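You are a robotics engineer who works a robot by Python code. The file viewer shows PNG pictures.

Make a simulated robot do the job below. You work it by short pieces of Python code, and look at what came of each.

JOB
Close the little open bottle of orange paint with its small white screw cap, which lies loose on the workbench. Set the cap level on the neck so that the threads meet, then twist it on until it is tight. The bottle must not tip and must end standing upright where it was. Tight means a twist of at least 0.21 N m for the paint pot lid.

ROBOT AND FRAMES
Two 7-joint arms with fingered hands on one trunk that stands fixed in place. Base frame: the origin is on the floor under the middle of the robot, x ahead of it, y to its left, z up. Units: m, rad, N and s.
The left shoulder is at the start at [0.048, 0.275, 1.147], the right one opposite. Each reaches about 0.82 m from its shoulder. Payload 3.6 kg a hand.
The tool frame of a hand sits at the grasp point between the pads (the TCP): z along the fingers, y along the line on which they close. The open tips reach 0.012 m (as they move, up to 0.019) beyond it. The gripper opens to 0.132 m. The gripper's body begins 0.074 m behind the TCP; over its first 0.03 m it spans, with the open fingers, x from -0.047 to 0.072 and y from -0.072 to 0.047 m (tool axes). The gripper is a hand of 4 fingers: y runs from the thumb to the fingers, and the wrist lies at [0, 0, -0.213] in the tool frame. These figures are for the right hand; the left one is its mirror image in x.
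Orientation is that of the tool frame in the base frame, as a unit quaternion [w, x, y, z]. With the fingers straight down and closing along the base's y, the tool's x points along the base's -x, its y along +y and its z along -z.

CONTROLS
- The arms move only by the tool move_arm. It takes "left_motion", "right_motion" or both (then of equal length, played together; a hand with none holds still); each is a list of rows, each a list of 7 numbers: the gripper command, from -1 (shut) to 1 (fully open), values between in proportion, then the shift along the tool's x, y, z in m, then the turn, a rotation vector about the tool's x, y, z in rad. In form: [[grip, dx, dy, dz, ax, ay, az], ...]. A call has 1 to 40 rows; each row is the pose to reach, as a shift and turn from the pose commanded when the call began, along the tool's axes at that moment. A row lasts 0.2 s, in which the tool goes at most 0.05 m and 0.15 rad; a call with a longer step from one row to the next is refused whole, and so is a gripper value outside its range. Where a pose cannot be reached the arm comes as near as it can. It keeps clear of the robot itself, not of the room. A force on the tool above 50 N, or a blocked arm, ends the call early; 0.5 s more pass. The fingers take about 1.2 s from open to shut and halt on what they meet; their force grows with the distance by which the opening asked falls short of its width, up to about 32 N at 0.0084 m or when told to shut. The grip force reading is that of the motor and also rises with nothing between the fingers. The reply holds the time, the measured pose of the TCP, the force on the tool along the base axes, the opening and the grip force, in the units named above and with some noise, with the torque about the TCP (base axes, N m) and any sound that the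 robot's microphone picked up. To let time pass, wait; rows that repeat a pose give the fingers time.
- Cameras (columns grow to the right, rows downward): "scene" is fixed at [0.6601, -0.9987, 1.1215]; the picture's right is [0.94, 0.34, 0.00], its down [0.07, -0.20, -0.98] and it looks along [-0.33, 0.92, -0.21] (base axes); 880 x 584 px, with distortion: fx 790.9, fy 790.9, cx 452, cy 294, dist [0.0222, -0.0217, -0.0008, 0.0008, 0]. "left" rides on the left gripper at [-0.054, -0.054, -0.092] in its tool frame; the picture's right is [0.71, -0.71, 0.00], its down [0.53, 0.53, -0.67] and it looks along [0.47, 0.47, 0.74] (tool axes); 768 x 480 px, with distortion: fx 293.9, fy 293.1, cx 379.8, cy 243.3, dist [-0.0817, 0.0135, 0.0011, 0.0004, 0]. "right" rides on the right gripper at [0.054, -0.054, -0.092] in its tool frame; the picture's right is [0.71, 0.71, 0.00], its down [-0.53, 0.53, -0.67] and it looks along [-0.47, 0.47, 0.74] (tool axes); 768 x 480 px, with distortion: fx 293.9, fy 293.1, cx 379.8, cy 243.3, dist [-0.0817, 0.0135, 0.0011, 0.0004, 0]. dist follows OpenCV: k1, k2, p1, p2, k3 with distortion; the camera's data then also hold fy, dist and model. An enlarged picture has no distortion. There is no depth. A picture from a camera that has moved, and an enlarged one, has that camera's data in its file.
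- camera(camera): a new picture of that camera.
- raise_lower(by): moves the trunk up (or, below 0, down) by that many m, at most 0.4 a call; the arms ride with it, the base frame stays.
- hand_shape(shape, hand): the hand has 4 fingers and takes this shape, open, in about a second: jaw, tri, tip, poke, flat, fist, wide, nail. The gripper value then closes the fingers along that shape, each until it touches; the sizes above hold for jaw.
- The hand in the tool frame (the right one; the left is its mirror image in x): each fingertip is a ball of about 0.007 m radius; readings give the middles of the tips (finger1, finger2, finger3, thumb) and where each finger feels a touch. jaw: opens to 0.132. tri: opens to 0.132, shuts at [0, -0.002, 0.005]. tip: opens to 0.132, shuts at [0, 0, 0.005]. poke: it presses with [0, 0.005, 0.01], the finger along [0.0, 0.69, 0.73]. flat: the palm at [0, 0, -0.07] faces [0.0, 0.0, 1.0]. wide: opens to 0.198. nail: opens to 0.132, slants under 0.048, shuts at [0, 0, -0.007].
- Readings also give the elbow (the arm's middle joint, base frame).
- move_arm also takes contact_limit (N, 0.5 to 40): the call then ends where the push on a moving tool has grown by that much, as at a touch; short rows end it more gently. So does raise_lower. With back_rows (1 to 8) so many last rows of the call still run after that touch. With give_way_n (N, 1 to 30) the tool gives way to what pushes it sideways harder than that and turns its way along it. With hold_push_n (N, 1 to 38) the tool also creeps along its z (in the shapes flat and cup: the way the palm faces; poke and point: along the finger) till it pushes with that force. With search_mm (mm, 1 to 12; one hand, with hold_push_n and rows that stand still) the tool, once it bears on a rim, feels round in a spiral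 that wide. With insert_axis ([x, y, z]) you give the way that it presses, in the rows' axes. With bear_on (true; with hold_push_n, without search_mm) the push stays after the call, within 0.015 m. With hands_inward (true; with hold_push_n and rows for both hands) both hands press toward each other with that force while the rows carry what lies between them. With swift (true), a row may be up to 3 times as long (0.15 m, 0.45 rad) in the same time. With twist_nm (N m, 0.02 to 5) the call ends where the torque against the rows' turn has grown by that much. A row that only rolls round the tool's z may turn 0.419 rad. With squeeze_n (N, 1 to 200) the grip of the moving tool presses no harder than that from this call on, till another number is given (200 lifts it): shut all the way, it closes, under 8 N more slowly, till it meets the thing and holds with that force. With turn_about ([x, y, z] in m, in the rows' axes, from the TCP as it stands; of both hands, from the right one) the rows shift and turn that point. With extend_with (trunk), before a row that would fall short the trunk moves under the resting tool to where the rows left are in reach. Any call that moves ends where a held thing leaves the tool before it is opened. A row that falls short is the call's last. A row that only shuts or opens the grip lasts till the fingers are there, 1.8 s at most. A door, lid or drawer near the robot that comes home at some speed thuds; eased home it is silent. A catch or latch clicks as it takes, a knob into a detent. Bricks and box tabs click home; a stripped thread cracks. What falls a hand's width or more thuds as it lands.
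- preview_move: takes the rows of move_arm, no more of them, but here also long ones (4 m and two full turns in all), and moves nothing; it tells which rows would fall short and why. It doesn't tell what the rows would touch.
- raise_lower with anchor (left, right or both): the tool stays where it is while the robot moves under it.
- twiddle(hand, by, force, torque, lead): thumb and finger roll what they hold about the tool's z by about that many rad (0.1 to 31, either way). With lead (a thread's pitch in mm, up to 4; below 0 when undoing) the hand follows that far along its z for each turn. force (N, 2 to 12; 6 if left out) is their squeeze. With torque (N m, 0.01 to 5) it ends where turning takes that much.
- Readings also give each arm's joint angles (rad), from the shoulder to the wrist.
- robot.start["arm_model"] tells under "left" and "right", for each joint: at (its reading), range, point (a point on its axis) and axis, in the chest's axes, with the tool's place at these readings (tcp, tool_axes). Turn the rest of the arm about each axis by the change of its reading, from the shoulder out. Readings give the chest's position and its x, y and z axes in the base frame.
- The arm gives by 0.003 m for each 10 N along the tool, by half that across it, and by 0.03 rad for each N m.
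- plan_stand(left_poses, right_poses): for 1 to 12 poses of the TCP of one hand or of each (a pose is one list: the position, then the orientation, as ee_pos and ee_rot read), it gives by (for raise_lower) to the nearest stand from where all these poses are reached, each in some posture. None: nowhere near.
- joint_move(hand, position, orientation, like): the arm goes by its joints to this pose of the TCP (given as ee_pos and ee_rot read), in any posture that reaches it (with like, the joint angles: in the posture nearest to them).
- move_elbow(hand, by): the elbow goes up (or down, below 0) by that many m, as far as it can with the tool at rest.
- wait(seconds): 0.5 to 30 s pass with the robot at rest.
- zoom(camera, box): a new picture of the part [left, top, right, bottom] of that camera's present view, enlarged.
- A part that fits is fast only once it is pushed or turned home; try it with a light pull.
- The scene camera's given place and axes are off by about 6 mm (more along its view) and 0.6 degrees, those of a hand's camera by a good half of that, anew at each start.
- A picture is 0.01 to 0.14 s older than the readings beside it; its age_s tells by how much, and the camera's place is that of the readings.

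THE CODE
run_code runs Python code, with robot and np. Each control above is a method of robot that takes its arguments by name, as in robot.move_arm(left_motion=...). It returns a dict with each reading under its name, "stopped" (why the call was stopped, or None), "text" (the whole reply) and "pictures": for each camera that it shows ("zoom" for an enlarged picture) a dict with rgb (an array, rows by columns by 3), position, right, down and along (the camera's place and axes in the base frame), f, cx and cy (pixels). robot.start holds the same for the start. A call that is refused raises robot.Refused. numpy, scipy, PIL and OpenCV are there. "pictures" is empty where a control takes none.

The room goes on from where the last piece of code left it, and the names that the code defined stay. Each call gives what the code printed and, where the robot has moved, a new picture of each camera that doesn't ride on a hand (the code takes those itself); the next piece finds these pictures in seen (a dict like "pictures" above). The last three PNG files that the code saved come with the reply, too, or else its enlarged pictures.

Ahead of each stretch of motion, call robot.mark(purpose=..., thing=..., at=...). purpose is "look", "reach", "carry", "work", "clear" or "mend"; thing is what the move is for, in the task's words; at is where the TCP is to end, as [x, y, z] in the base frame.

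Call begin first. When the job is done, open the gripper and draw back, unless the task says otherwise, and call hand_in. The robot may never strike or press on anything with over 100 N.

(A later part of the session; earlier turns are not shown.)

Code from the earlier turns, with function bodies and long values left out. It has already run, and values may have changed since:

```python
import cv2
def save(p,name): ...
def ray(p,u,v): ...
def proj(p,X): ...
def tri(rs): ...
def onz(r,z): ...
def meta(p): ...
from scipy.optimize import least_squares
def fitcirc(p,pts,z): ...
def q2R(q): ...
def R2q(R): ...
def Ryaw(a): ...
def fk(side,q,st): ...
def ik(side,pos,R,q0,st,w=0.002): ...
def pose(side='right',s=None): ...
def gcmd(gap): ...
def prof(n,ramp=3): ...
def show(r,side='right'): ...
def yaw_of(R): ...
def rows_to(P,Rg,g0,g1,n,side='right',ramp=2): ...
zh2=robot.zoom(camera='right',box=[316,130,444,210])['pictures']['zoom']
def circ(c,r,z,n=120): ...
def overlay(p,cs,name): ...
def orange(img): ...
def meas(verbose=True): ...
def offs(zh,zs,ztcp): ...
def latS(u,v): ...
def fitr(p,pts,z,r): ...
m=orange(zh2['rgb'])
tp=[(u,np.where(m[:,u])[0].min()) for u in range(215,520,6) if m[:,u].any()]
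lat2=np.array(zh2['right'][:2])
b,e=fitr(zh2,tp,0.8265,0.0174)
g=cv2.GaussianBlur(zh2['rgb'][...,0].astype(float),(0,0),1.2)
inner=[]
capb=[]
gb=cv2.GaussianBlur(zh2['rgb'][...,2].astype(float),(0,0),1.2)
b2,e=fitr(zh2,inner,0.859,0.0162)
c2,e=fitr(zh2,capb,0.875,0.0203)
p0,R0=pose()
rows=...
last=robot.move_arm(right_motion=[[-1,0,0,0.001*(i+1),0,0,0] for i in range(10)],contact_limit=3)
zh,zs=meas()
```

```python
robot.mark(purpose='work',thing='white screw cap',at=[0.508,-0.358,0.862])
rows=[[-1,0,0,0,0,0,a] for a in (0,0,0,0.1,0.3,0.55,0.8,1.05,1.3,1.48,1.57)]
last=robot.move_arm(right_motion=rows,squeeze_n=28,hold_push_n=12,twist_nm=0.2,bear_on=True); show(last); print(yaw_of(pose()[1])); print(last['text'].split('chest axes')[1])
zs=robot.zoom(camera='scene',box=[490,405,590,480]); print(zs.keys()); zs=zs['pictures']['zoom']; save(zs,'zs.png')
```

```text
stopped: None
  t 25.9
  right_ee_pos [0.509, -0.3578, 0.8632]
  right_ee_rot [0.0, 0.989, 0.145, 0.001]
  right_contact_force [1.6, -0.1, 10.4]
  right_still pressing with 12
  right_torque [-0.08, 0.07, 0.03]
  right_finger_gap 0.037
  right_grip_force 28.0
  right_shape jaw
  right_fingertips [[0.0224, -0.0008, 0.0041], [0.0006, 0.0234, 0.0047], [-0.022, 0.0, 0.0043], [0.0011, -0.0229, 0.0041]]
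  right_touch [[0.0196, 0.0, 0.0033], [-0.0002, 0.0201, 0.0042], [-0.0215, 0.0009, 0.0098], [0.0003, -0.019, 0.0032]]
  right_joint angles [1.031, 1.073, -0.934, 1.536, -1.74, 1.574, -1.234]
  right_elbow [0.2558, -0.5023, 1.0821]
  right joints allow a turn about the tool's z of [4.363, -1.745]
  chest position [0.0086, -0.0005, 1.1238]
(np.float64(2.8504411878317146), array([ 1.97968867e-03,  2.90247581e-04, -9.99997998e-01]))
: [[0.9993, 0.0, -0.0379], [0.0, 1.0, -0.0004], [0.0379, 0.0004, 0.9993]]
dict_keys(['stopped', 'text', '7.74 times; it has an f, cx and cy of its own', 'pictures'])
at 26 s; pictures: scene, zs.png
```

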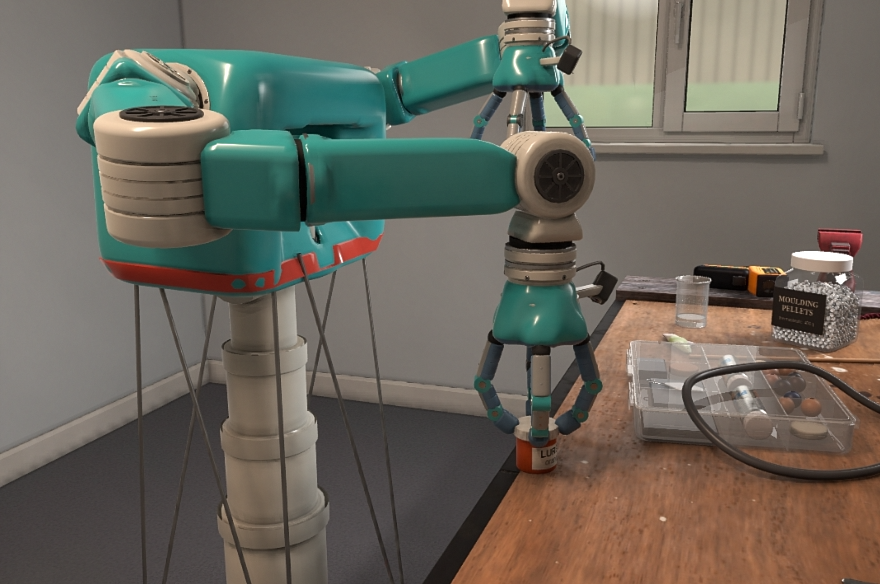

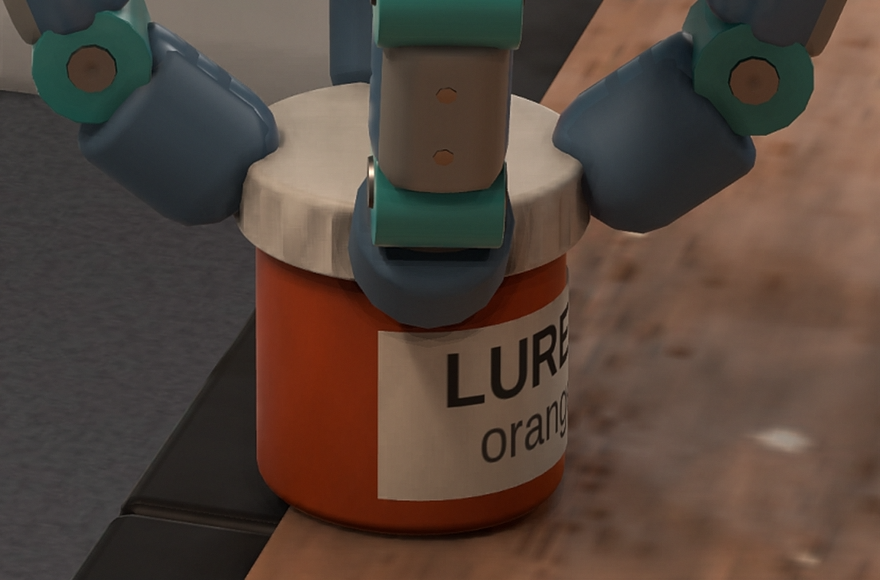

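```python
S=prof(20,2)
rows=[[-1,0,0,0,0,0,4.25*s] for s in S]
last=robot.move_arm(right_motion=rows,hold_push_n=18,twist_nm=0.09,bear_on=True); show(last); print(yaw_of(pose()[1])); print(last['text'].split('chest axes')[1])
zs=robot.zoom(camera='scene',box=[490,405,590,480])['pictures']['zoom']; save(zs,'zs.png')
```

```text
stopped: None
  t 30.3
  right_ee_pos [0.5081, -0.3577, 0.8618]
  right_ee_rot [0.004, 0.397, 0.918, 0.001]
  right_contact_force [-2.3, -1.0, 18.9]
  right_still pressing with 18
  right_torque [0.03, 0.1, 0.14]
  right_finger_gap 0.0372
  right_grip_force 27.4
  right_shape jaw
  right_fingertips [[0.0211, -0.0007, 0.0031], [0.0006, 0.0234, 0.0047], [-0.0214, 0.0003, 0.0031], [0.0011, -0.0229, 0.0041]]
  right_touch [[0.0192, -0.001, 0.0089], [0.0002, 0.0197, 0.0041], [-0.0215, 0.0016, 0.009], [0.0006, -0.0189, 0.0047]]
  right_joint angles [0.881, 0.955, -0.653, 1.529, -1.92, 1.742, 2.969]
  right_elbow [0.2542, -0.4893, 1.0333]
  right joints allow a turn about the tool's z of [0.0, -5.934]
  chest position [0.0071, 0.0005, 1.1231]
(np.float64(0.8163642165917758), array([ 0.00813515, -0.00133953, -0.99996601]))
: [[0.9993, 0.0, -0.0368], [0.0, 1.0, -0.0007], [0.0368, 0.0007, 0.9993]]
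at 30 s; pictures: scene, zs.png
```

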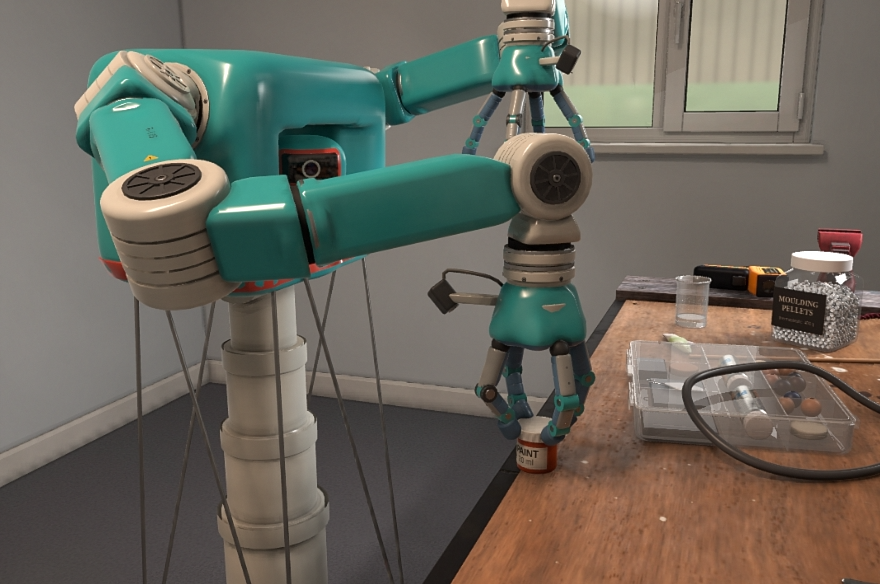

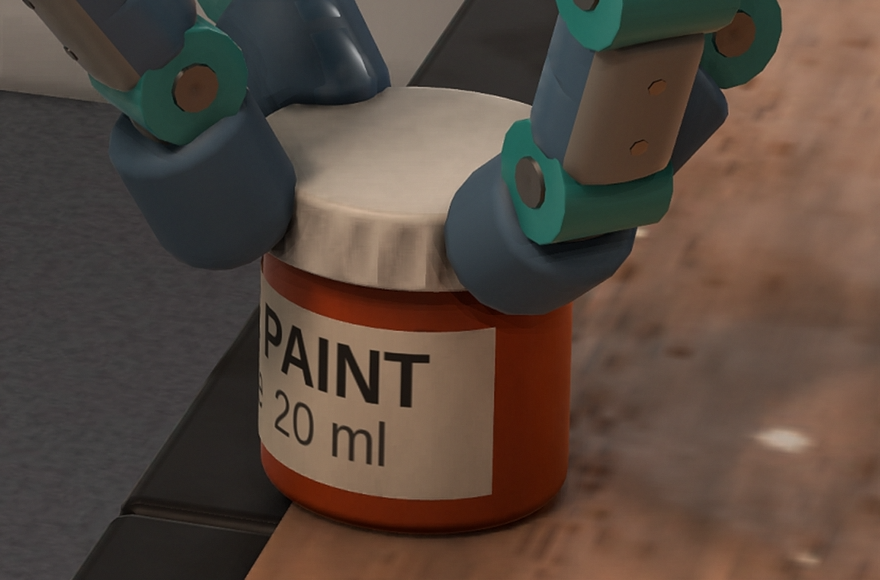

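```python
robot.mark(purpose='mend',thing='bottle of orange paint',at=[0.508,-0.3577,0.863])
rows=[[-1,0,0,0,0,0,0]]*4+[[-1,0,0,0,0,0,-3.1*s] for s in prof(13,2)]
last=robot.move_arm(right_motion=rows,hold_push_n=1.5); show(last); print(yaw_of(pose()[1])); print(last['text'].split('chest axes')[1])
zsD=robot.zoom(camera='scene',box=[490,405,590,480])['pictures']['zoom']; save(zsD,'zs.png')
zsE=robot.zoom(camera='scene',box=[440,330,640,480])['pictures']['zoom']; save(zsE,'zs2.png')
c=robot.camera(camera='right'); print(c.keys()); save(c['pictures']['right'],'h.png')
```

```text
stopped: None
  t 34.2
  right_ee_pos [0.5077, -0.3582, 0.8628]
  right_ee_rot [0.001, 0.909, -0.418, 0.001]
  right_contact_force [-0.2, 0.2, 1.7]
  right_torque [-0.01, -0.05, -0.04]
  right_finger_gap 0.0371
  right_grip_force 28.2
  right_shape jaw
  right_fingertips [[0.0211, -0.0007, 0.0031], [0.0006, 0.0234, 0.0047], [-0.0214, 0.0003, 0.0031], [0.0011, -0.0229, 0.0041]]
  right_touch [[0.0197, -0.0007, 0.0095], [0.0001, 0.0204, 0.0041], [-0.0207, 0.0007, 0.0096], [0.0004, -0.0189, 0.0047]]
  right_joint angles [1.012, 1.066, -0.906, 1.541, -1.759, 1.592, -0.082]
  right_elbow [0.2554, -0.504, 1.0748]
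  right joints allow a turn about the tool's z of [3.142, -2.793]
  chest position [0.0086, 0.0004, 1.1237]
(np.float64(-2.279570722251981), array([ 9.81012121e-04, -2.65133011e-03, -9.99996004e-01]))
: [[0.9993, 0.0, -0.0385], [0.0, 1.0, -0.0001], [0.0385, 0.0001, 0.9993]]
dict_keys(['stopped', 'text', 'taken', 'pictures'])
at 34 s; pictures: scene, zs.png, zs2.png, h.png
```

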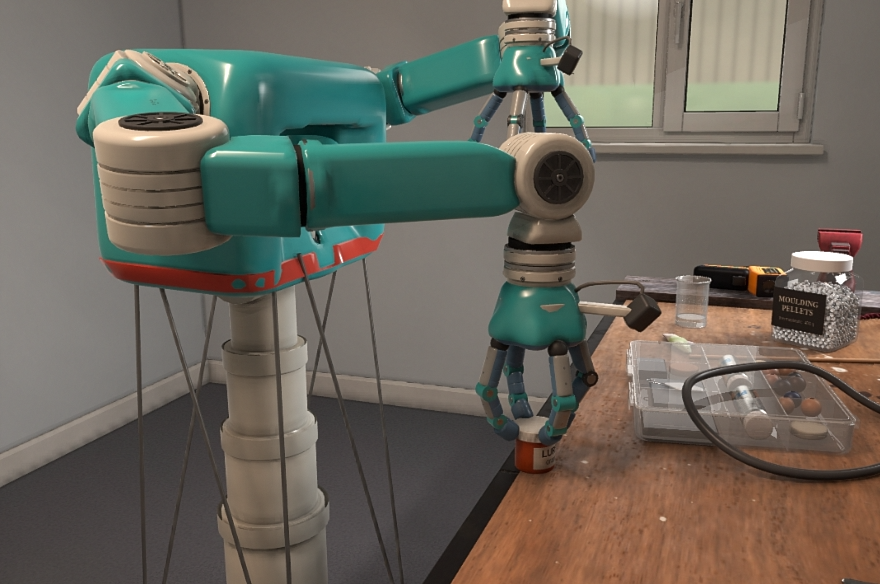

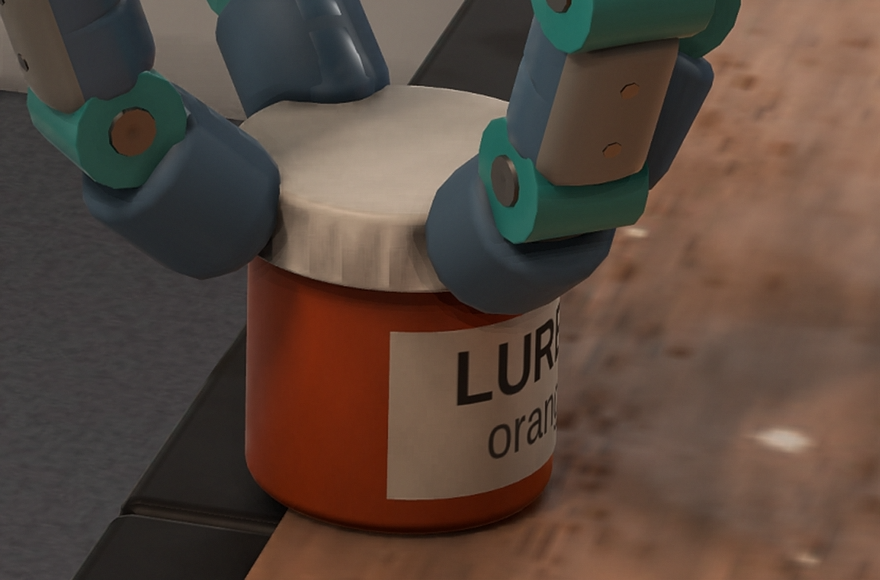

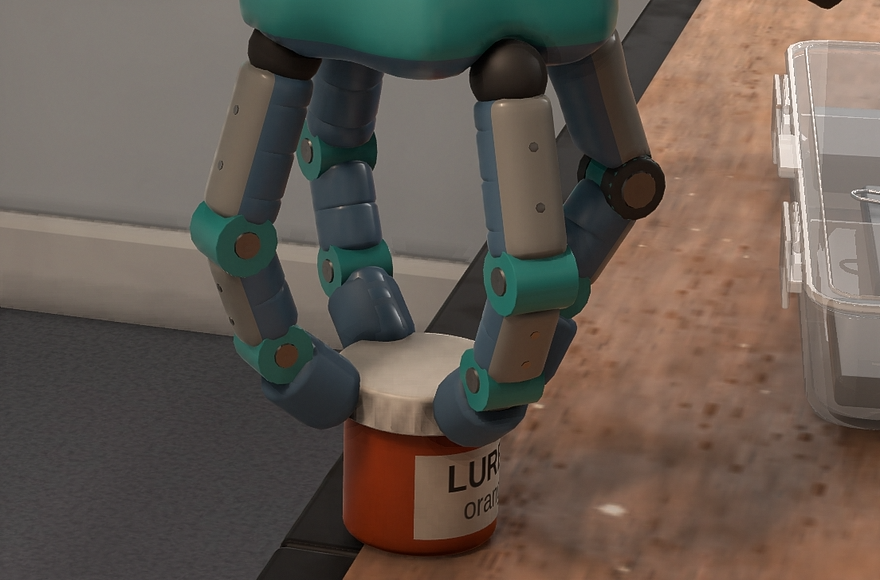

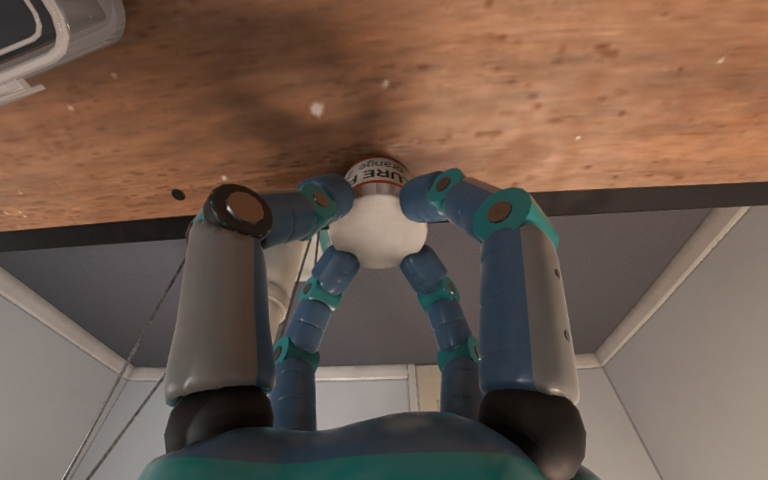

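```python
robot.mark(purpose='work',thing='white screw cap',at=[0.510,-0.357,0.861])
p0,R0=pose(); d=R0.inv().apply([0.0025,0.0012,0])
last=robot.move_arm(right_motion=[[-1]+list(d*s)+[0,0,0] for s in (0.5,1)],squeeze_n=32); show(last)
zsD=robot.zoom(camera='scene',box=[490,405,590,480])['pictures']['zoom']; save(zsD,'zs0.png')
rows=[[-1,0,0,0,0,0,0]]*4+[[-1,0,0,0,0,0,0.6*s] for s in prof(10,1)]
last=robot.move_arm(right_motion=rows,hold_push_n=35,twist_nm=0.30,bear_on=True); show(last); print(yaw_of(pose()[1])); print(last['text'].split('chest axes')[1])
zsF=robot.zoom(camera='scene',box=[490,405,590,480])['pictures']['zoom']; save(zsF,'zs.png')
zsE=robot.zoom(camera='scene',box=[440,330,640,480])['pictures']['zoom']; save(zsE,'zs2.png')
```

```text
stopped: None
  t 34.7
  right_ee_pos [0.5087, -0.3565, 0.8622]
  right_ee_rot [0.0, 0.908, -0.419, 0.001]
  right_contact_force [-0.5, -0.8, 3.4]
  right_torque [-0.05, 0.03, -0.02]
  right_finger_gap 0.0367
  right_grip_force 31.9
  right_shape jaw
  right_fingertips [[0.0211, -0.0007, 0.0031], [0.0006, 0.0234, 0.0047], [-0.0214, 0.0003, 0.0031], [0.0011, -0.0229, 0.0041]]
  right_touch [[0.0201, -0.0005, 0.0101], [-0.0002, 0.0198, 0.0039], [-0.0209, 0.0004, 0.01], [0.0004, -0.0191, 0.0043]]
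  right_joint angles [1.016, 1.059, -0.906, 1.534, -1.761, 1.593, -0.08]
  right_elbow [0.2582, -0.5016, 1.0768]
  right joints allow a turn about the tool's z of [3.142, -2.793]
  chest position [0.0084, 0.0003, 1.1237]
stopped: None
  t 37.9
  right_ee_pos [0.5123, -0.3545, 0.8568]
  right_ee_rot [-0.006, 0.747, -0.665, 0.008]
  right_contact_force [-0.9, 0.0, 35.2]
  right_still pressing with 35
  right_torque [-0.01, 0.05, 0.22]
  right_finger_gap 0.0385
  right_grip_force 32.6
  right_shape jaw
  right_fingertips [[0.0221, -0.0004, 0.0016], [0.0006, 0.0234, 0.0047], [-0.0229, 0.0001, 0.0017], [-0.0005, -0.0221, 0.0038]]
  right_touch [[0.0188, -0.0003, 0.0016], [0.0005, 0.0197, 0.0035], [-0.0195, 0.0001, 0.0028], [-0.0007, -0.0192, 0.0026]]
  right_joint angles [0.99, 1.033, -0.876, 1.517, -1.798, 1.59, 0.499]
  right_elbow [0.2585, -0.5016, 1.065]
  right joints allow a turn about the tool's z of [2.618, -3.491]
  chest position [0.0061, 0.0022, 1.1251]
(np.float64(-1.6867744165669247), array([ 0.01992534, -0.00167544, -0.99980007]))
: [[0.9994, -0.0001, -0.0357], [0.0, 1.0, -0.0016], [0.0357, 0.0016, 0.9994]]
at 38 s; pictures: scene, zs0.png, zs.png, zs2.png
```

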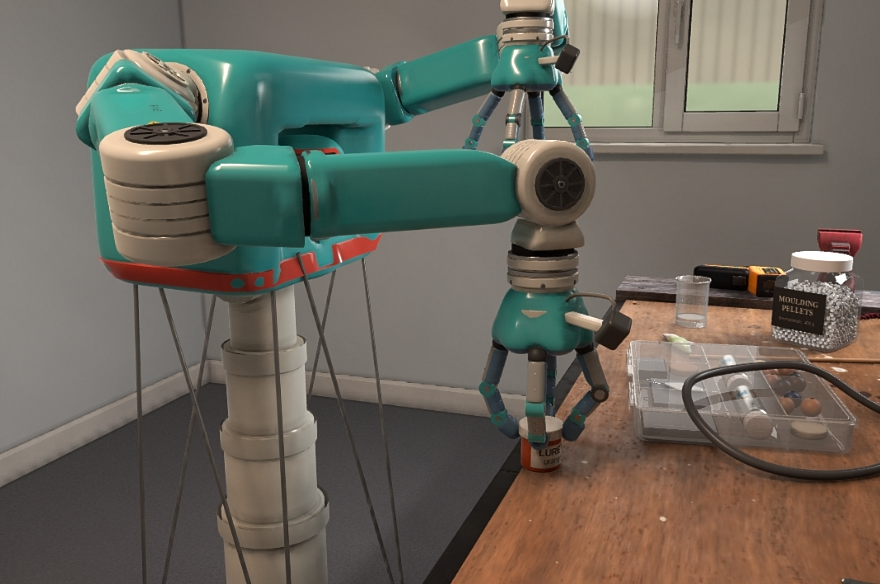

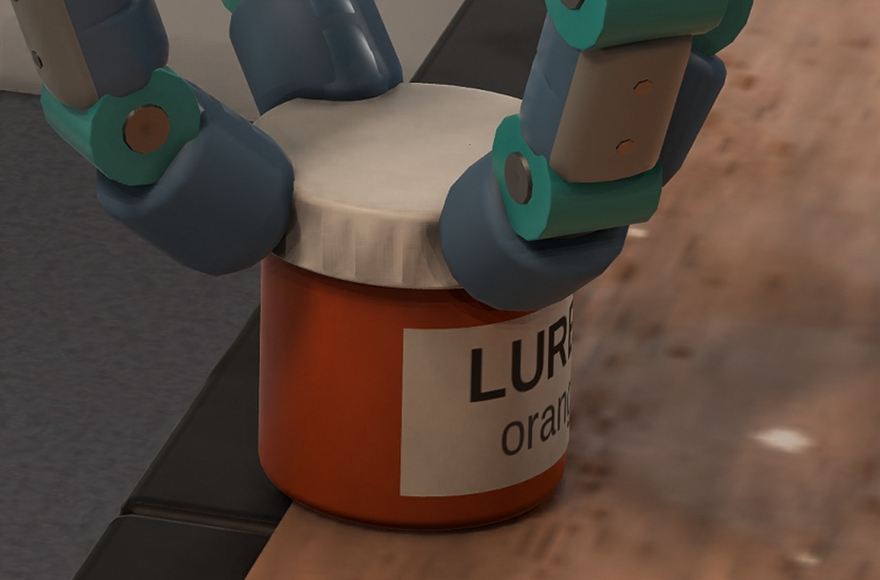

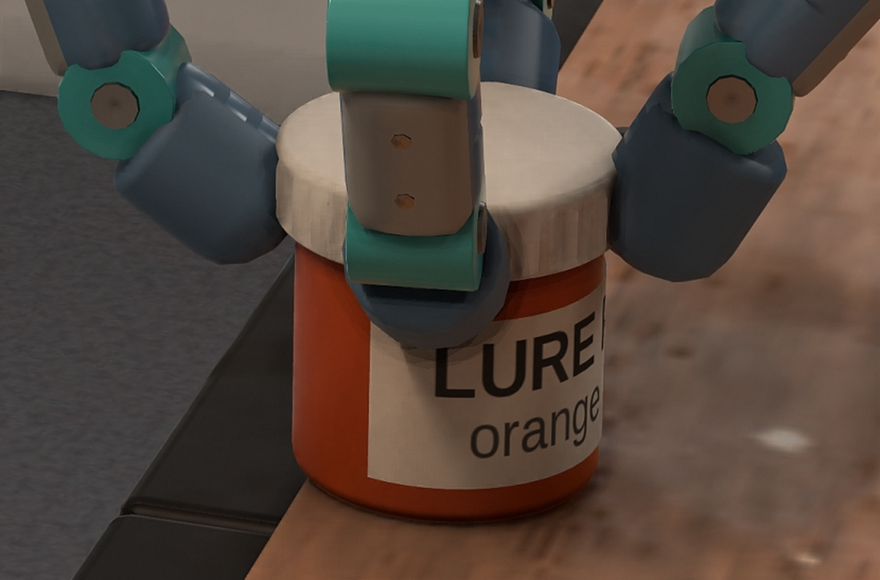

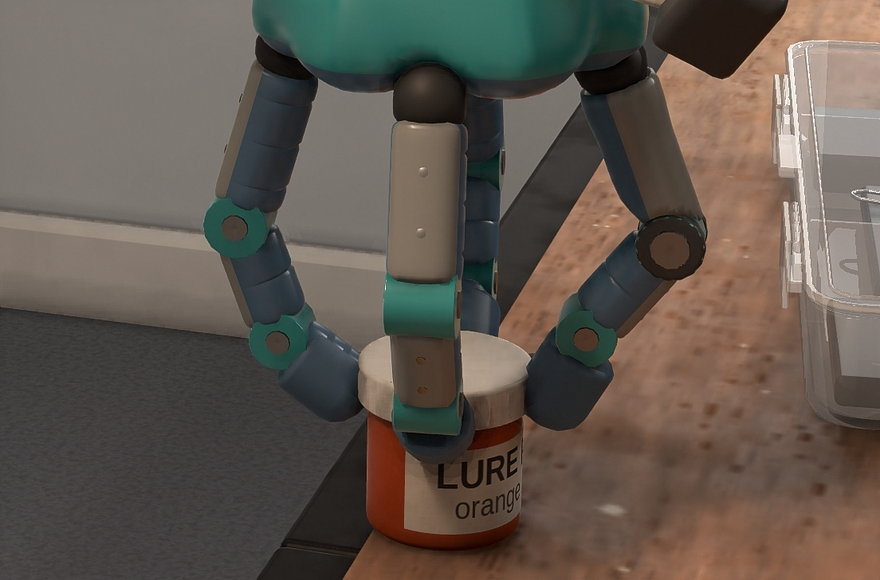

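```python
robot.mark(purpose='mend',thing='bottle of orange paint',at=[0.509,-0.356,0.859])
rows=[[-1,0,0,0,0,0,0]]*5+[[-1,0,0,0,0,0,-0.7*s] for s in prof(4,1)]
last=robot.move_arm(right_motion=rows,hold_push_n=1.5); show(last); print(yaw_of(pose()[1])); print(last['text'].split('chest axes')[1])
zsG=robot.zoom(camera='scene',box=[490,405,590,480])['pictures']['zoom']; save(zsG,'zs.png')
zh=robot.zoom(camera='right',box=[300,140,460,290])['pictures']['zoom']; save(zh,'zh.png')
```

```text
stopped: None
  t 40.1
  right_ee_pos [0.5087, -0.3571, 0.8587]
  right_ee_rot [0.002, 0.928, -0.371, 0.0]
  right_contact_force [0.2, 0.1, 1.9]
  right_torque [0.0, 0.04, 0.0]
  right_finger_gap 0.0381
  right_grip_force 31.5
  right_shape jaw
  right_fingertips [[0.0209, -0.0003, 0.0023], [0.0006, 0.0234, 0.0047], [-0.0229, -0.0004, 0.0029], [-0.0005, -0.0221, 0.0038]]
  right_touch [[0.0192, -0.0003, 0.0027], [0.0008, 0.0196, 0.0041], [-0.0205, 0.0006, 0.0024], [-0.0002, -0.0196, 0.0023]]
  right_joint angles [1.019, 1.058, -0.922, 1.525, -1.759, 1.585, -0.183]
  right_elbow [0.2611, -0.5022, 1.0766]
  right joints allow a turn about the tool's z of [3.316, -2.793]
  chest position [0.0084, 0.0002, 1.1241]
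(np.float64(-2.38095426920808), array([-0.00148574, -0.00371635, -0.99999199]))
: [[0.9993, 0.0, -0.0383], [0.0, 1.0, 0.0], [0.0383, 0.0, 0.9993]]
at 40 s; pictures: scene, zs.png, zh.png
```

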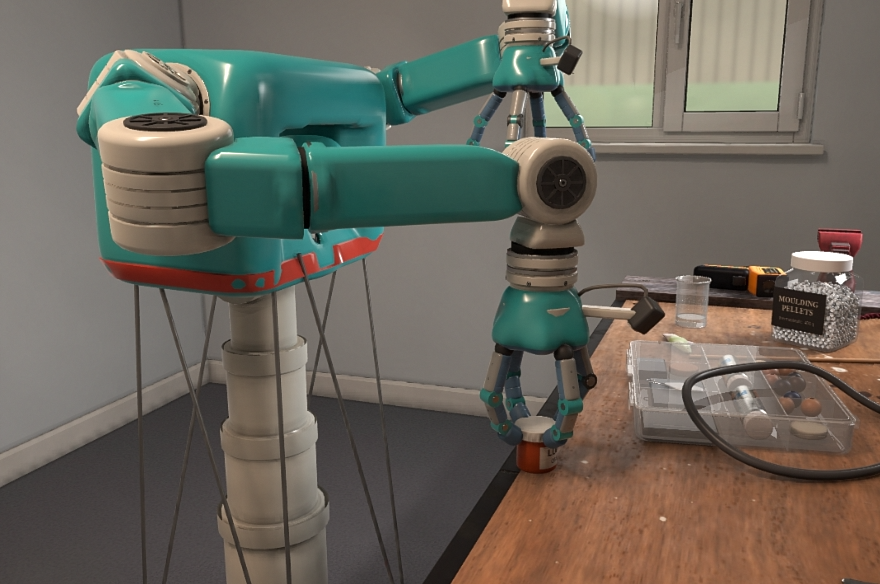

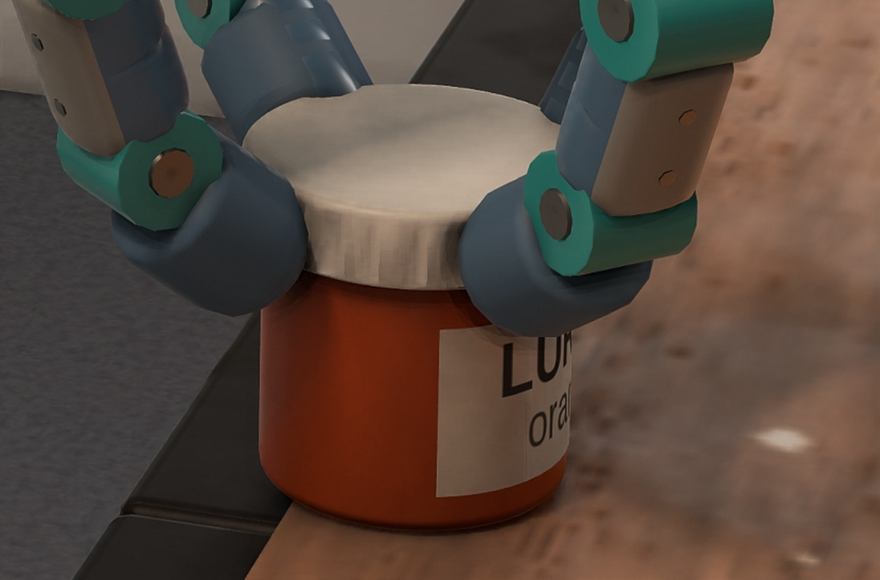

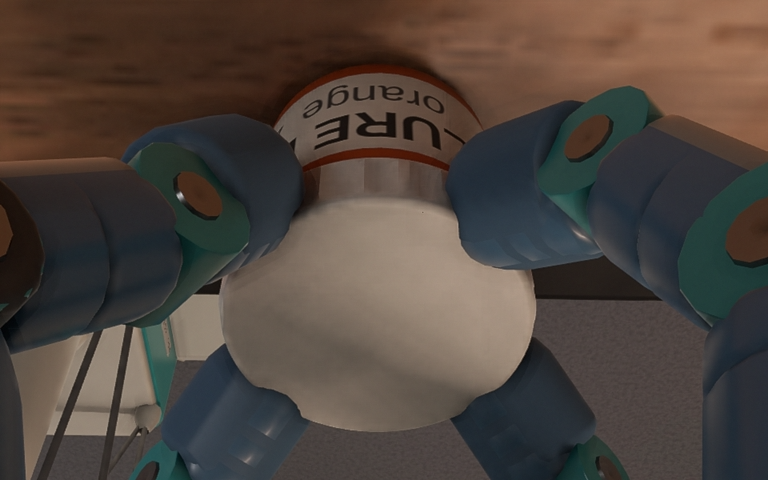

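```python
robot.mark(purpose='reach',thing='white screw cap',at=[0.5087,-0.3568,0.871])
g1=gcmd(0.050); g2=gcmd(0.017)
rows=[[g1,0,0,0,0,0,0],[g1,0,0,-0.007,0,0,0],[g1,0,0,-0.016,0,0,0],[g1,0,0,-0.021,0,0,0],[gcmd(0.034),0,0,-0.022,0,0,0],[g2,0,0,-0.021,0,0,0],[g2,0,0,-0.018,0,0,0]]
last=robot.move_arm(right_motion=rows,squeeze_n=200); show(last); print(yaw_of(pose()[1]))
zsG=robot.zoom(camera='scene',box=[480,385,600,480])['pictures']['zoom']; save(zsG,'zs.png')
zh=robot.zoom(camera='right',box=[300,130,460,290])['pictures']['zoom']; save(zh,'zh.png')
```

```text
stopped: None
  t 42.8
  right_ee_pos [0.5099, -0.3569, 0.8766]
  right_ee_rot [0.002, 0.928, -0.373, -0.002]
  right_contact_force [0.2, 0.0, 0.1]
  right_torque [0.0, 0.0, 0.01]
  right_finger_gap 0.0187
  right_grip_force 10.8
  right_shape jaw
  right_fingertips [[0.0109, -0.0003, 0.0021], [-0.0003, 0.0125, 0.0016], [-0.0112, 0.0003, 0.0013], [0.0, -0.0111, 0.0034]]
  right_joint angles [1.044, 1.073, -0.909, 1.538, -1.737, 1.616, -0.176]
  right_elbow [0.2592, -0.5002, 1.0862]
  right joints allow a turn about the tool's z of [3.142, -2.793]
  chest position [0.0087, 0.0002, 1.1241]
(np.float64(-2.377232131909913), array([-0.00520233, -0.00221929, -0.99998401]))
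at 43 s; pictures: scene, zs.png, zh.png
```

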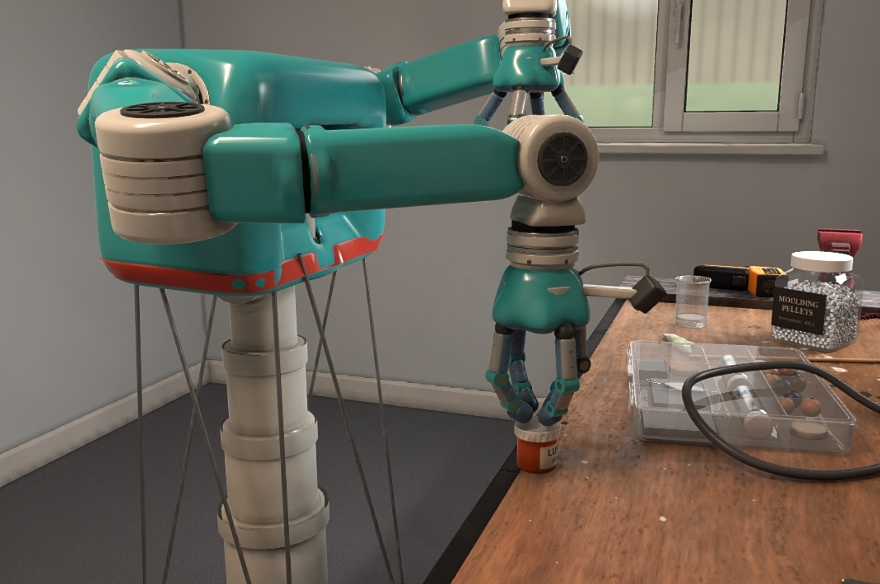

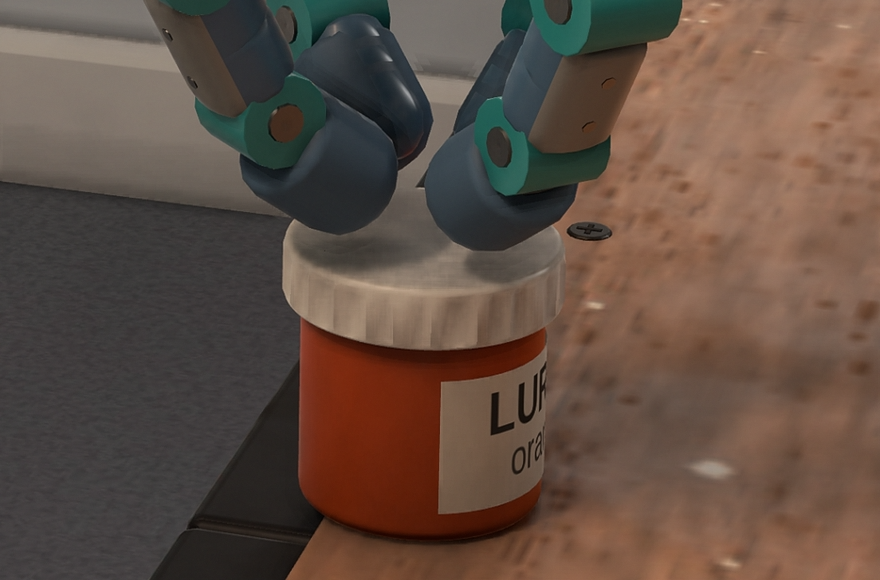

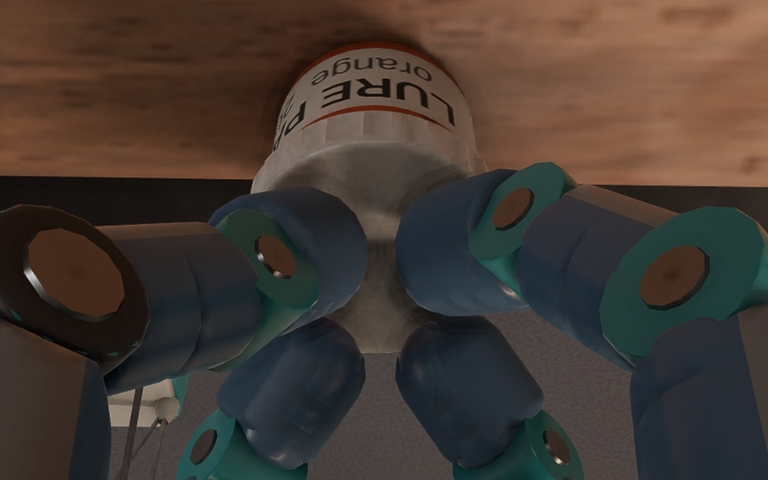

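```python
robot.mark(purpose='work',thing='white screw cap',at=[0.509,-0.3565,0.866])
p0,R0=pose(); d=R0.inv().apply(-0.0008*np.array(zh['right'])); d[2]=0; print(zh['right'])
rows=[[g2]+list(d*min(1,(i+1)/2)+np.array([0,0,0.002*(i+1)]))+[0,0,0] for i in range(6)]
last=robot.move_arm(right_motion=rows,contact_limit=3); show(last)
p0,R0=pose(); d=R0.inv().apply([-0.0032,-0.0018,0]); d[2]=0
rows=[[g2]+list(d*s)+[0,0,0] for s in (0.25,0.5,0.75,0.9,1,1,1)]
last=robot.move_arm(right_motion=rows,hold_push_n=38,bear_on=True); show(last); print(yaw_of(pose()[1]))
zsH=robot.zoom(camera='scene',box=[490,405,590,480])['pictures']['zoom']; save(zsH,'zs.png')
zsE=robot.zoom(camera='scene',box=[440,330,640,480])['pictures']['zoom']; save(zsE,'zs2.png')
zh=robot.zoom(camera='right',box=[300,130,460,290])['pictures']['zoom']; save(zh,'zh.png')
```

```text
[ 0.0221 -0.9998  0.0042]
stopped: stopped in row 5 (right hand): the force on the tool changed by as much as was asked; the commanded pose now lies on the row's line, as far along as the tool got
  t 44.2
  right_ee_pos [0.5111, -0.3561, 0.8725]
  right_ee_rot [0.001, 0.928, -0.373, 0.002]
  right_contact_force [-0.8, -0.1, 2.5]
  right_torque [0.03, -0.03, 0.0]
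  right_finger_gap 0.0162
  right_grip_force 0.1
  right_shape jaw
  right_fingertips [[0.0148, 0.0002, 0.0056], [0.0002, 0.0153, 0.0046], [-0.0152, -0.0001, 0.0046], [-0.001, -0.0138, 0.0043]]
  right_touch [None, None, [-0.0143, -0.0002, 0.0127], [-0.0003, -0.0155, 0.0124]]
  right_joint angles [1.04, 1.063, -0.913, 1.531, -1.744, 1.607, -0.176]
  right_elbow [0.2612, -0.5009, 1.0846]
  right joints allow a turn about the tool's z of [3.316, -2.793]
  chest position [0.0085, 0.0003, 1.1241]
stopped: None
  t 46.1
  right_ee_pos [0.5117, -0.3531, 0.8667]
  right_ee_rot [-0.009, 0.928, -0.372, 0.01]
  right_contact_force [4.4, 4.7, 30.7]
  right_mean force [4.62, 5.33, 29.8]
  right_still pressing with 38
  right_torque [0.09, -0.07, 0.0]
  right_finger_gap 0.0196
  right_grip_force 9.7
  right_shape jaw
  right_fingertips [[0.0057, -0.0002, -0.0009], [0.0003, 0.0068, 0.0001], [-0.0061, 0.0002, -0.0001], [0.0002, -0.0066, 0.0005]]
  right_touch [None, None, None, [0.0, -0.005, 0.0039]]
  right_joint angles [1.019, 1.065, -0.909, 1.539, -1.758, 1.569, -0.178]
  right_elbow [0.259, -0.5025, 1.0818]
  right joints allow a turn about the tool's z of [3.316, -2.793]
  chest position [0.0052, 0.0019, 1.1243]
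(np.float64(-2.3789506853642384), array([ 0.02526234,  0.00926633, -0.99963791]))
at 46 s; pictures: scene, zs.png, zs2.png, zh.png
```

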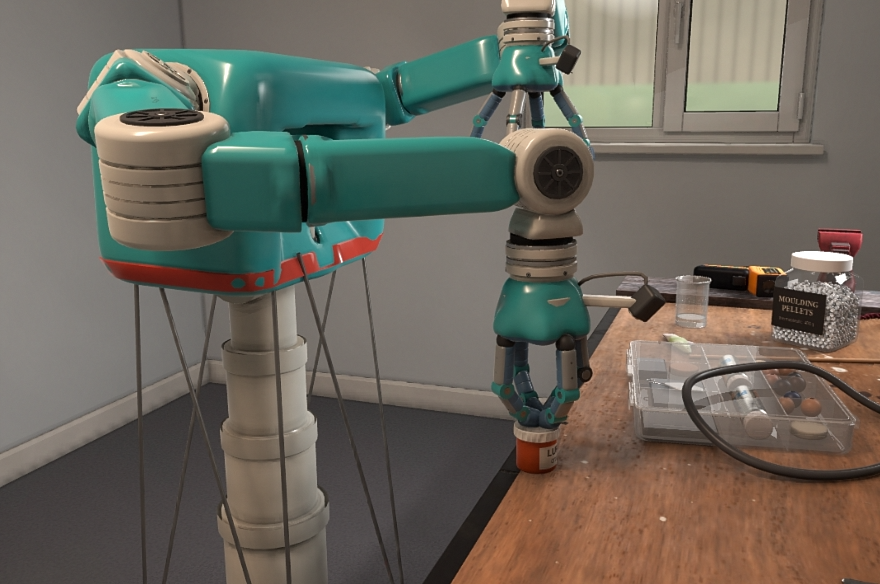

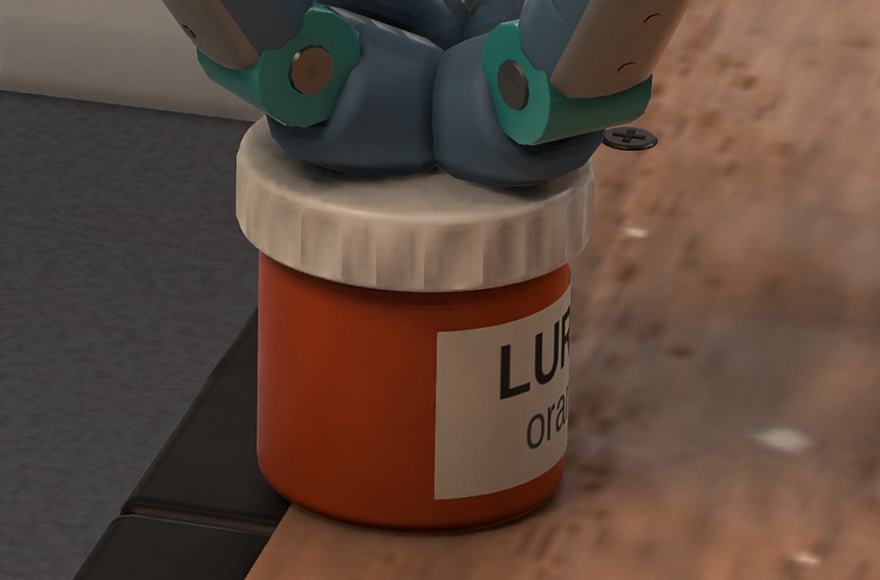

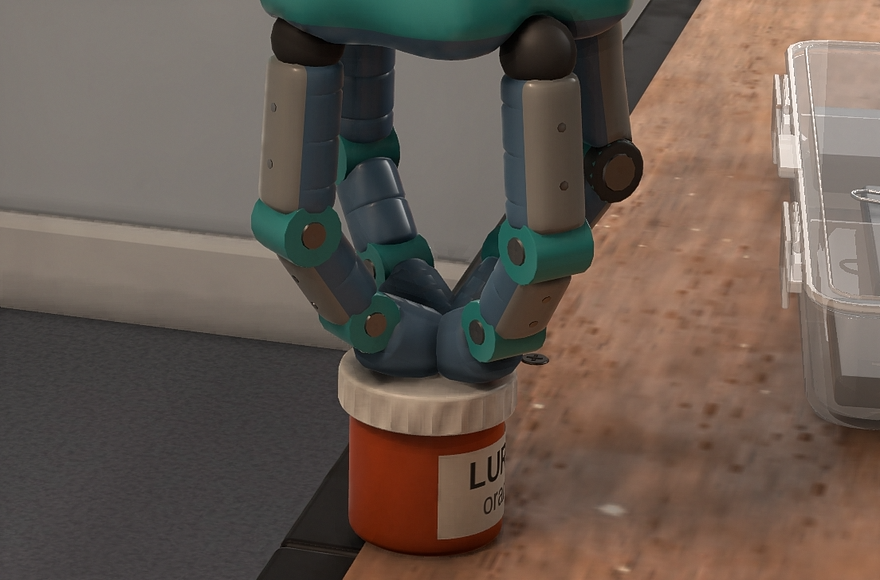

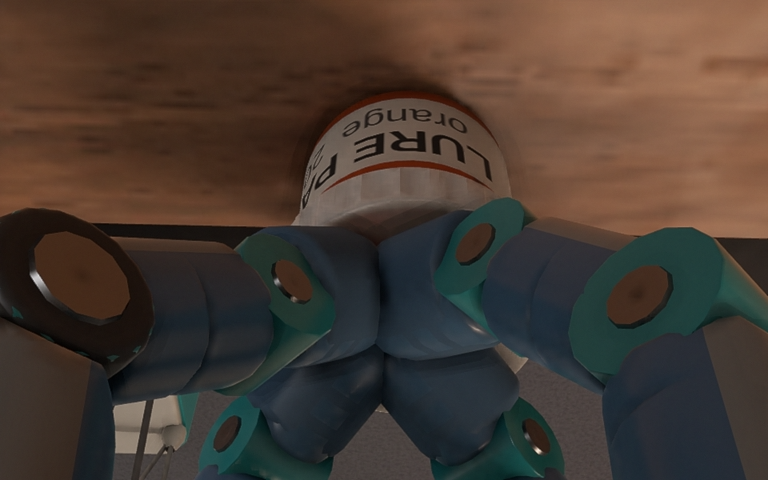

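```python
p0,R0=pose(); d=R0.inv().apply([0.001,0.0012,-0.002])
rows=[[g2]+list(d*s)+[0,0,0] for s in (0.5,1,1,1)]
last=robot.move_arm(right_motion=rows); show(last); print(yaw_of(pose()[1]))
zsH=robot.zoom(camera='scene',box=[490,405,590,480])['pictures']['zoom']; save(zsH,'zs.png')
```

```text
stopped: None
  t 47.4
  right_ee_pos [0.5117, -0.3531, 0.8664]
  right_ee_rot [-0.006, 0.928, -0.372, 0.01]
  right_contact_force [0.7, 2.3, 34.7]
  right_mean force [1.6, 2.51, 34.66]
  right_torque [0.05, 0.01, 0.02]
  right_finger_gap 0.0204
  right_grip_force 11.6
  right_shape jaw
  right_fingertips [[0.0057, -0.0002, -0.0009], [0.0003, 0.0068, 0.0001], [-0.0061, 0.0002, -0.0001], [0.001, -0.0069, -0.0008]]
  right_touch [None, [-0.0005, 0.0046, 0.0028], None, [-0.0007, -0.0046, 0.004]]
  right_joint angles [1.021, 1.061, -0.911, 1.534, -1.759, 1.571, -0.178]
  right_elbow [0.2597, -0.5001, 1.0769]
  right joints allow a turn about the tool's z of [3.316, -2.793]
  chest position [0.0057, 0.0019, 1.1227]
(np.float64(-2.3789629834977366), array([ 0.02303082,  0.00369709, -0.99972792]))
at 47 s; pictures: scene, zs.png
```

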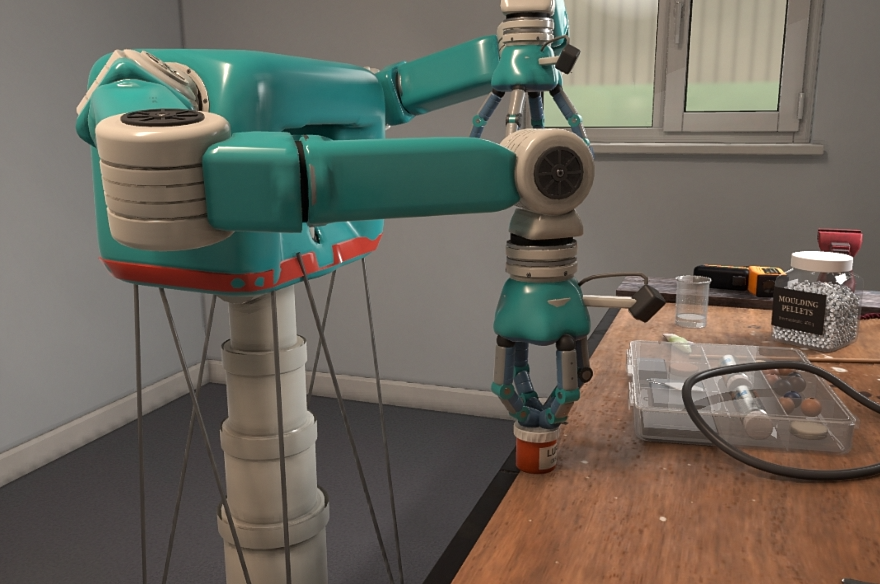

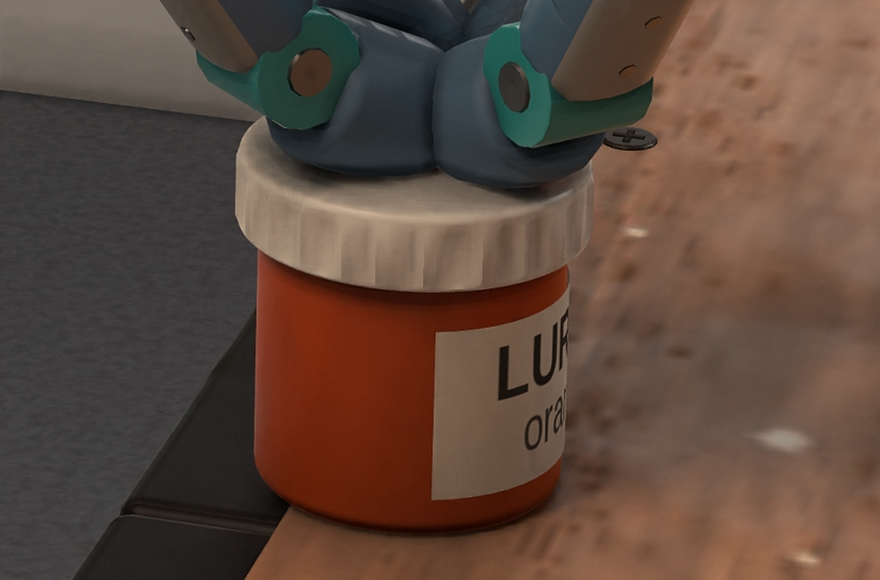

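```python
p0,R0=pose(); d=R0.inv().apply([-0.0003,0.0003,-0.004]); ax=R0.inv().apply([-0.003,-0.0035,0]); ax[2]=0
rows=[[g2]+list(d*s)+[0,0,0] for s in (0.4,0.8,1,1)]+[[g2]+list(d)+[0,0,0.42*s] for s in prof(7,1)]
last=robot.move_arm(right_motion=rows,twist_nm=0.34,turn_about=list(ax)); show(last); print(yaw_of(pose()[1]))
zsI=robot.zoom(camera='scene',box=[490,405,590,480])['pictures']['zoom']; save(zsI,'zs.png')
zh=robot.zoom(camera='right',box=[300,130,460,290])['pictures']['zoom']; save(zh,'zh.png')
```

```text
stopped: None
  t 50.1
  right_ee_pos [0.5121, -0.354, 0.8651]
  right_ee_rot [-0.009, 0.831, -0.556, 0.009]
  right_contact_force [1.4, 1.8, 38.9]
  right_torque [0.0, -0.06, 0.11]
  right_finger_gap 0.0209
  right_grip_force 14.4
  right_shape jaw
  right_fingertips [[0.0055, -0.0002, -0.0013], [-0.0002, 0.0074, -0.0019], [-0.005, -0.0001, -0.0004], [-0.0006, -0.0056, -0.0013]]
  right_touch [[0.0027, 0.0014, 0.0018], None, None, None]
  right_joint angles [1.007, 1.052, -0.888, 1.532, -1.775, 1.581, 0.234]
  right_elbow [0.2569, -0.4999, 1.0748]
  right joints allow a turn about the tool's z of [2.793, -3.142]
  chest position [0.0053, 0.0019, 1.1227]
(np.float64(-1.9621969203911216), array([ 0.02496952,  0.0049507 , -0.99967595]))
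at 50 s; pictures: scene, zs.png, zh.png
```

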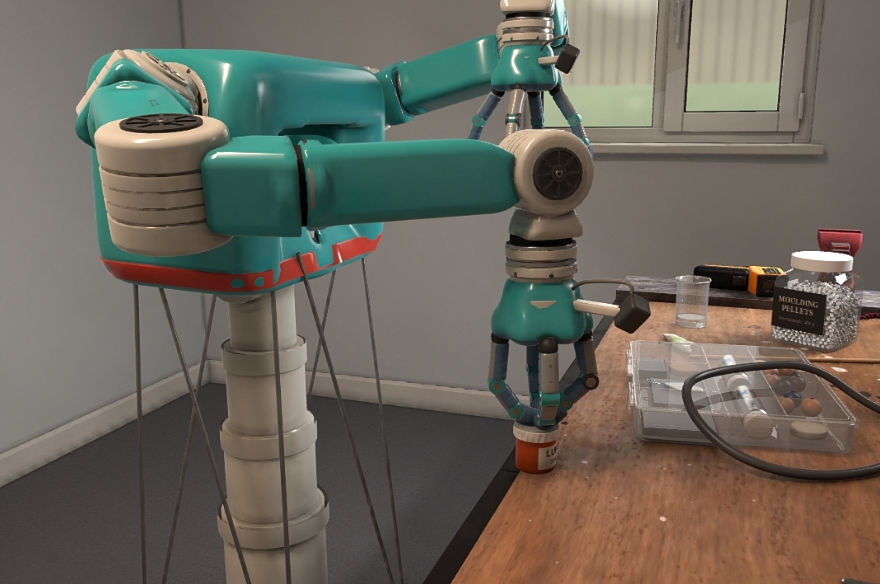

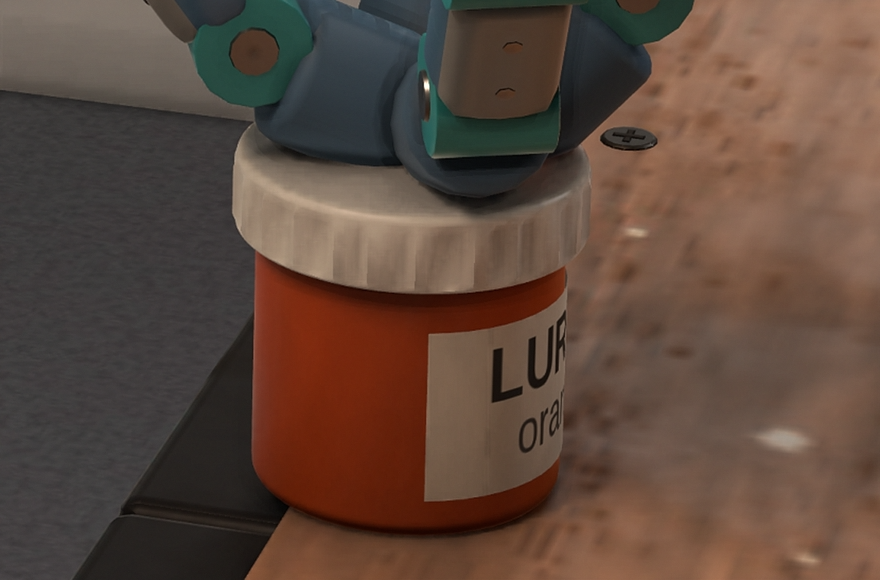

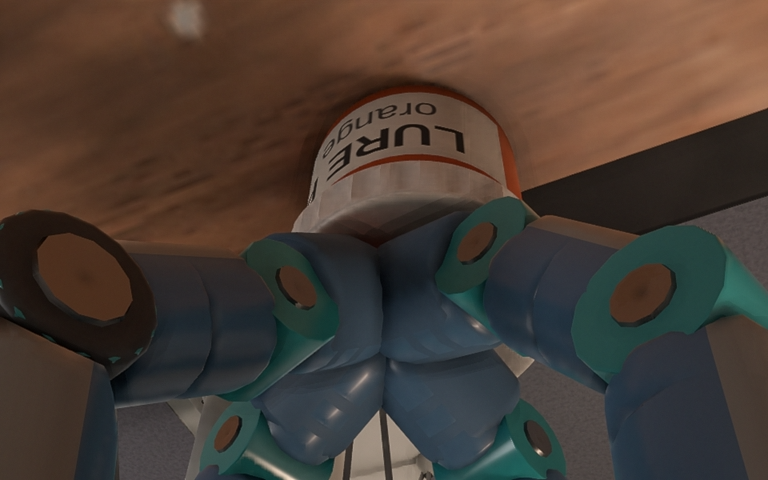

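```python
robot.mark(purpose='mend',thing='white screw cap',at=[0.509,-0.357,0.88])
p0,R0=pose()
Rc=Ryaw(yaw_of(R0)[0])   # commanded orientation is upright
steps=[([0.0003,0.0002,0.003],g2),([0.001,0.0006,0.008],g2),([0.0015,0.001,0.014],g2),([0.0015,0.001,0.020],g2),([0.001,0.001,0.026],g2),([0,0.0005,0.031],g2),([-0.001,0.0005,0.033],gcmd(0.036)),([-0.001,0.0005,0.032],gcmd(0.056))]
rows=[[g]+list(Rc.inv().apply(d))+[0,0,0] for d,g in steps]
last=robot.move_arm(right_motion=rows); show(last); print(yaw_of(pose()[1]))
zsI=robot.zoom(camera='scene',box=[490,405,590,480])['pictures']['zoom']; save(zsI,'zs.png')
zh=robot.zoom(camera='right',box=[290,110,470,290])['pictures']['zoom']; save(zh,'zh.png'); print(meta(zh))
```

```text
stopped: None
  t 52.2
  right_ee_pos [0.5085, -0.3568, 0.8754]
  right_ee_rot [0.002, 0.83, -0.558, 0.002]
  right_contact_force [0.0, -0.6, 1.2]
  right_torque [-0.02, 0.01, -0.02]
  right_finger_gap 0.053
  right_grip_force 0.0
  right_shape jaw
  right_fingertips [[0.0331, -0.0007, 0.0045], [0.0006, 0.0328, 0.0049], [-0.0329, 0.0001, 0.0049], [-0.0001, -0.0346, 0.0054]]
  right_joint angles [1.023, 1.068, -0.887, 1.552, -1.751, 1.621, 0.251]
  right_elbow [0.2573, -0.5047, 1.0816]
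  right joints allow a turn about the tool's z of [2.793, -3.142]
  chest position [0.0093, -0.0006, 1.1242]
(np.float64(-1.957825667840346), array([ 0.0010877 , -0.00555049, -0.999984  ]))
{'position': array([ 0.577 , -0.3854,  0.9668]), 'right': array([-0.3891, -0.9212,  0.004 ]), 'down': array([-0.6849,  0.2922,  0.6675]), 'along': array([-0.6161,  0.257 , -0.7446]), 'f': 764.6, 'cx': 383.4, 'cy': 356.9, 'age_s': 0.021}
at 52 s; pictures: scene, zs.png, zh.png
```

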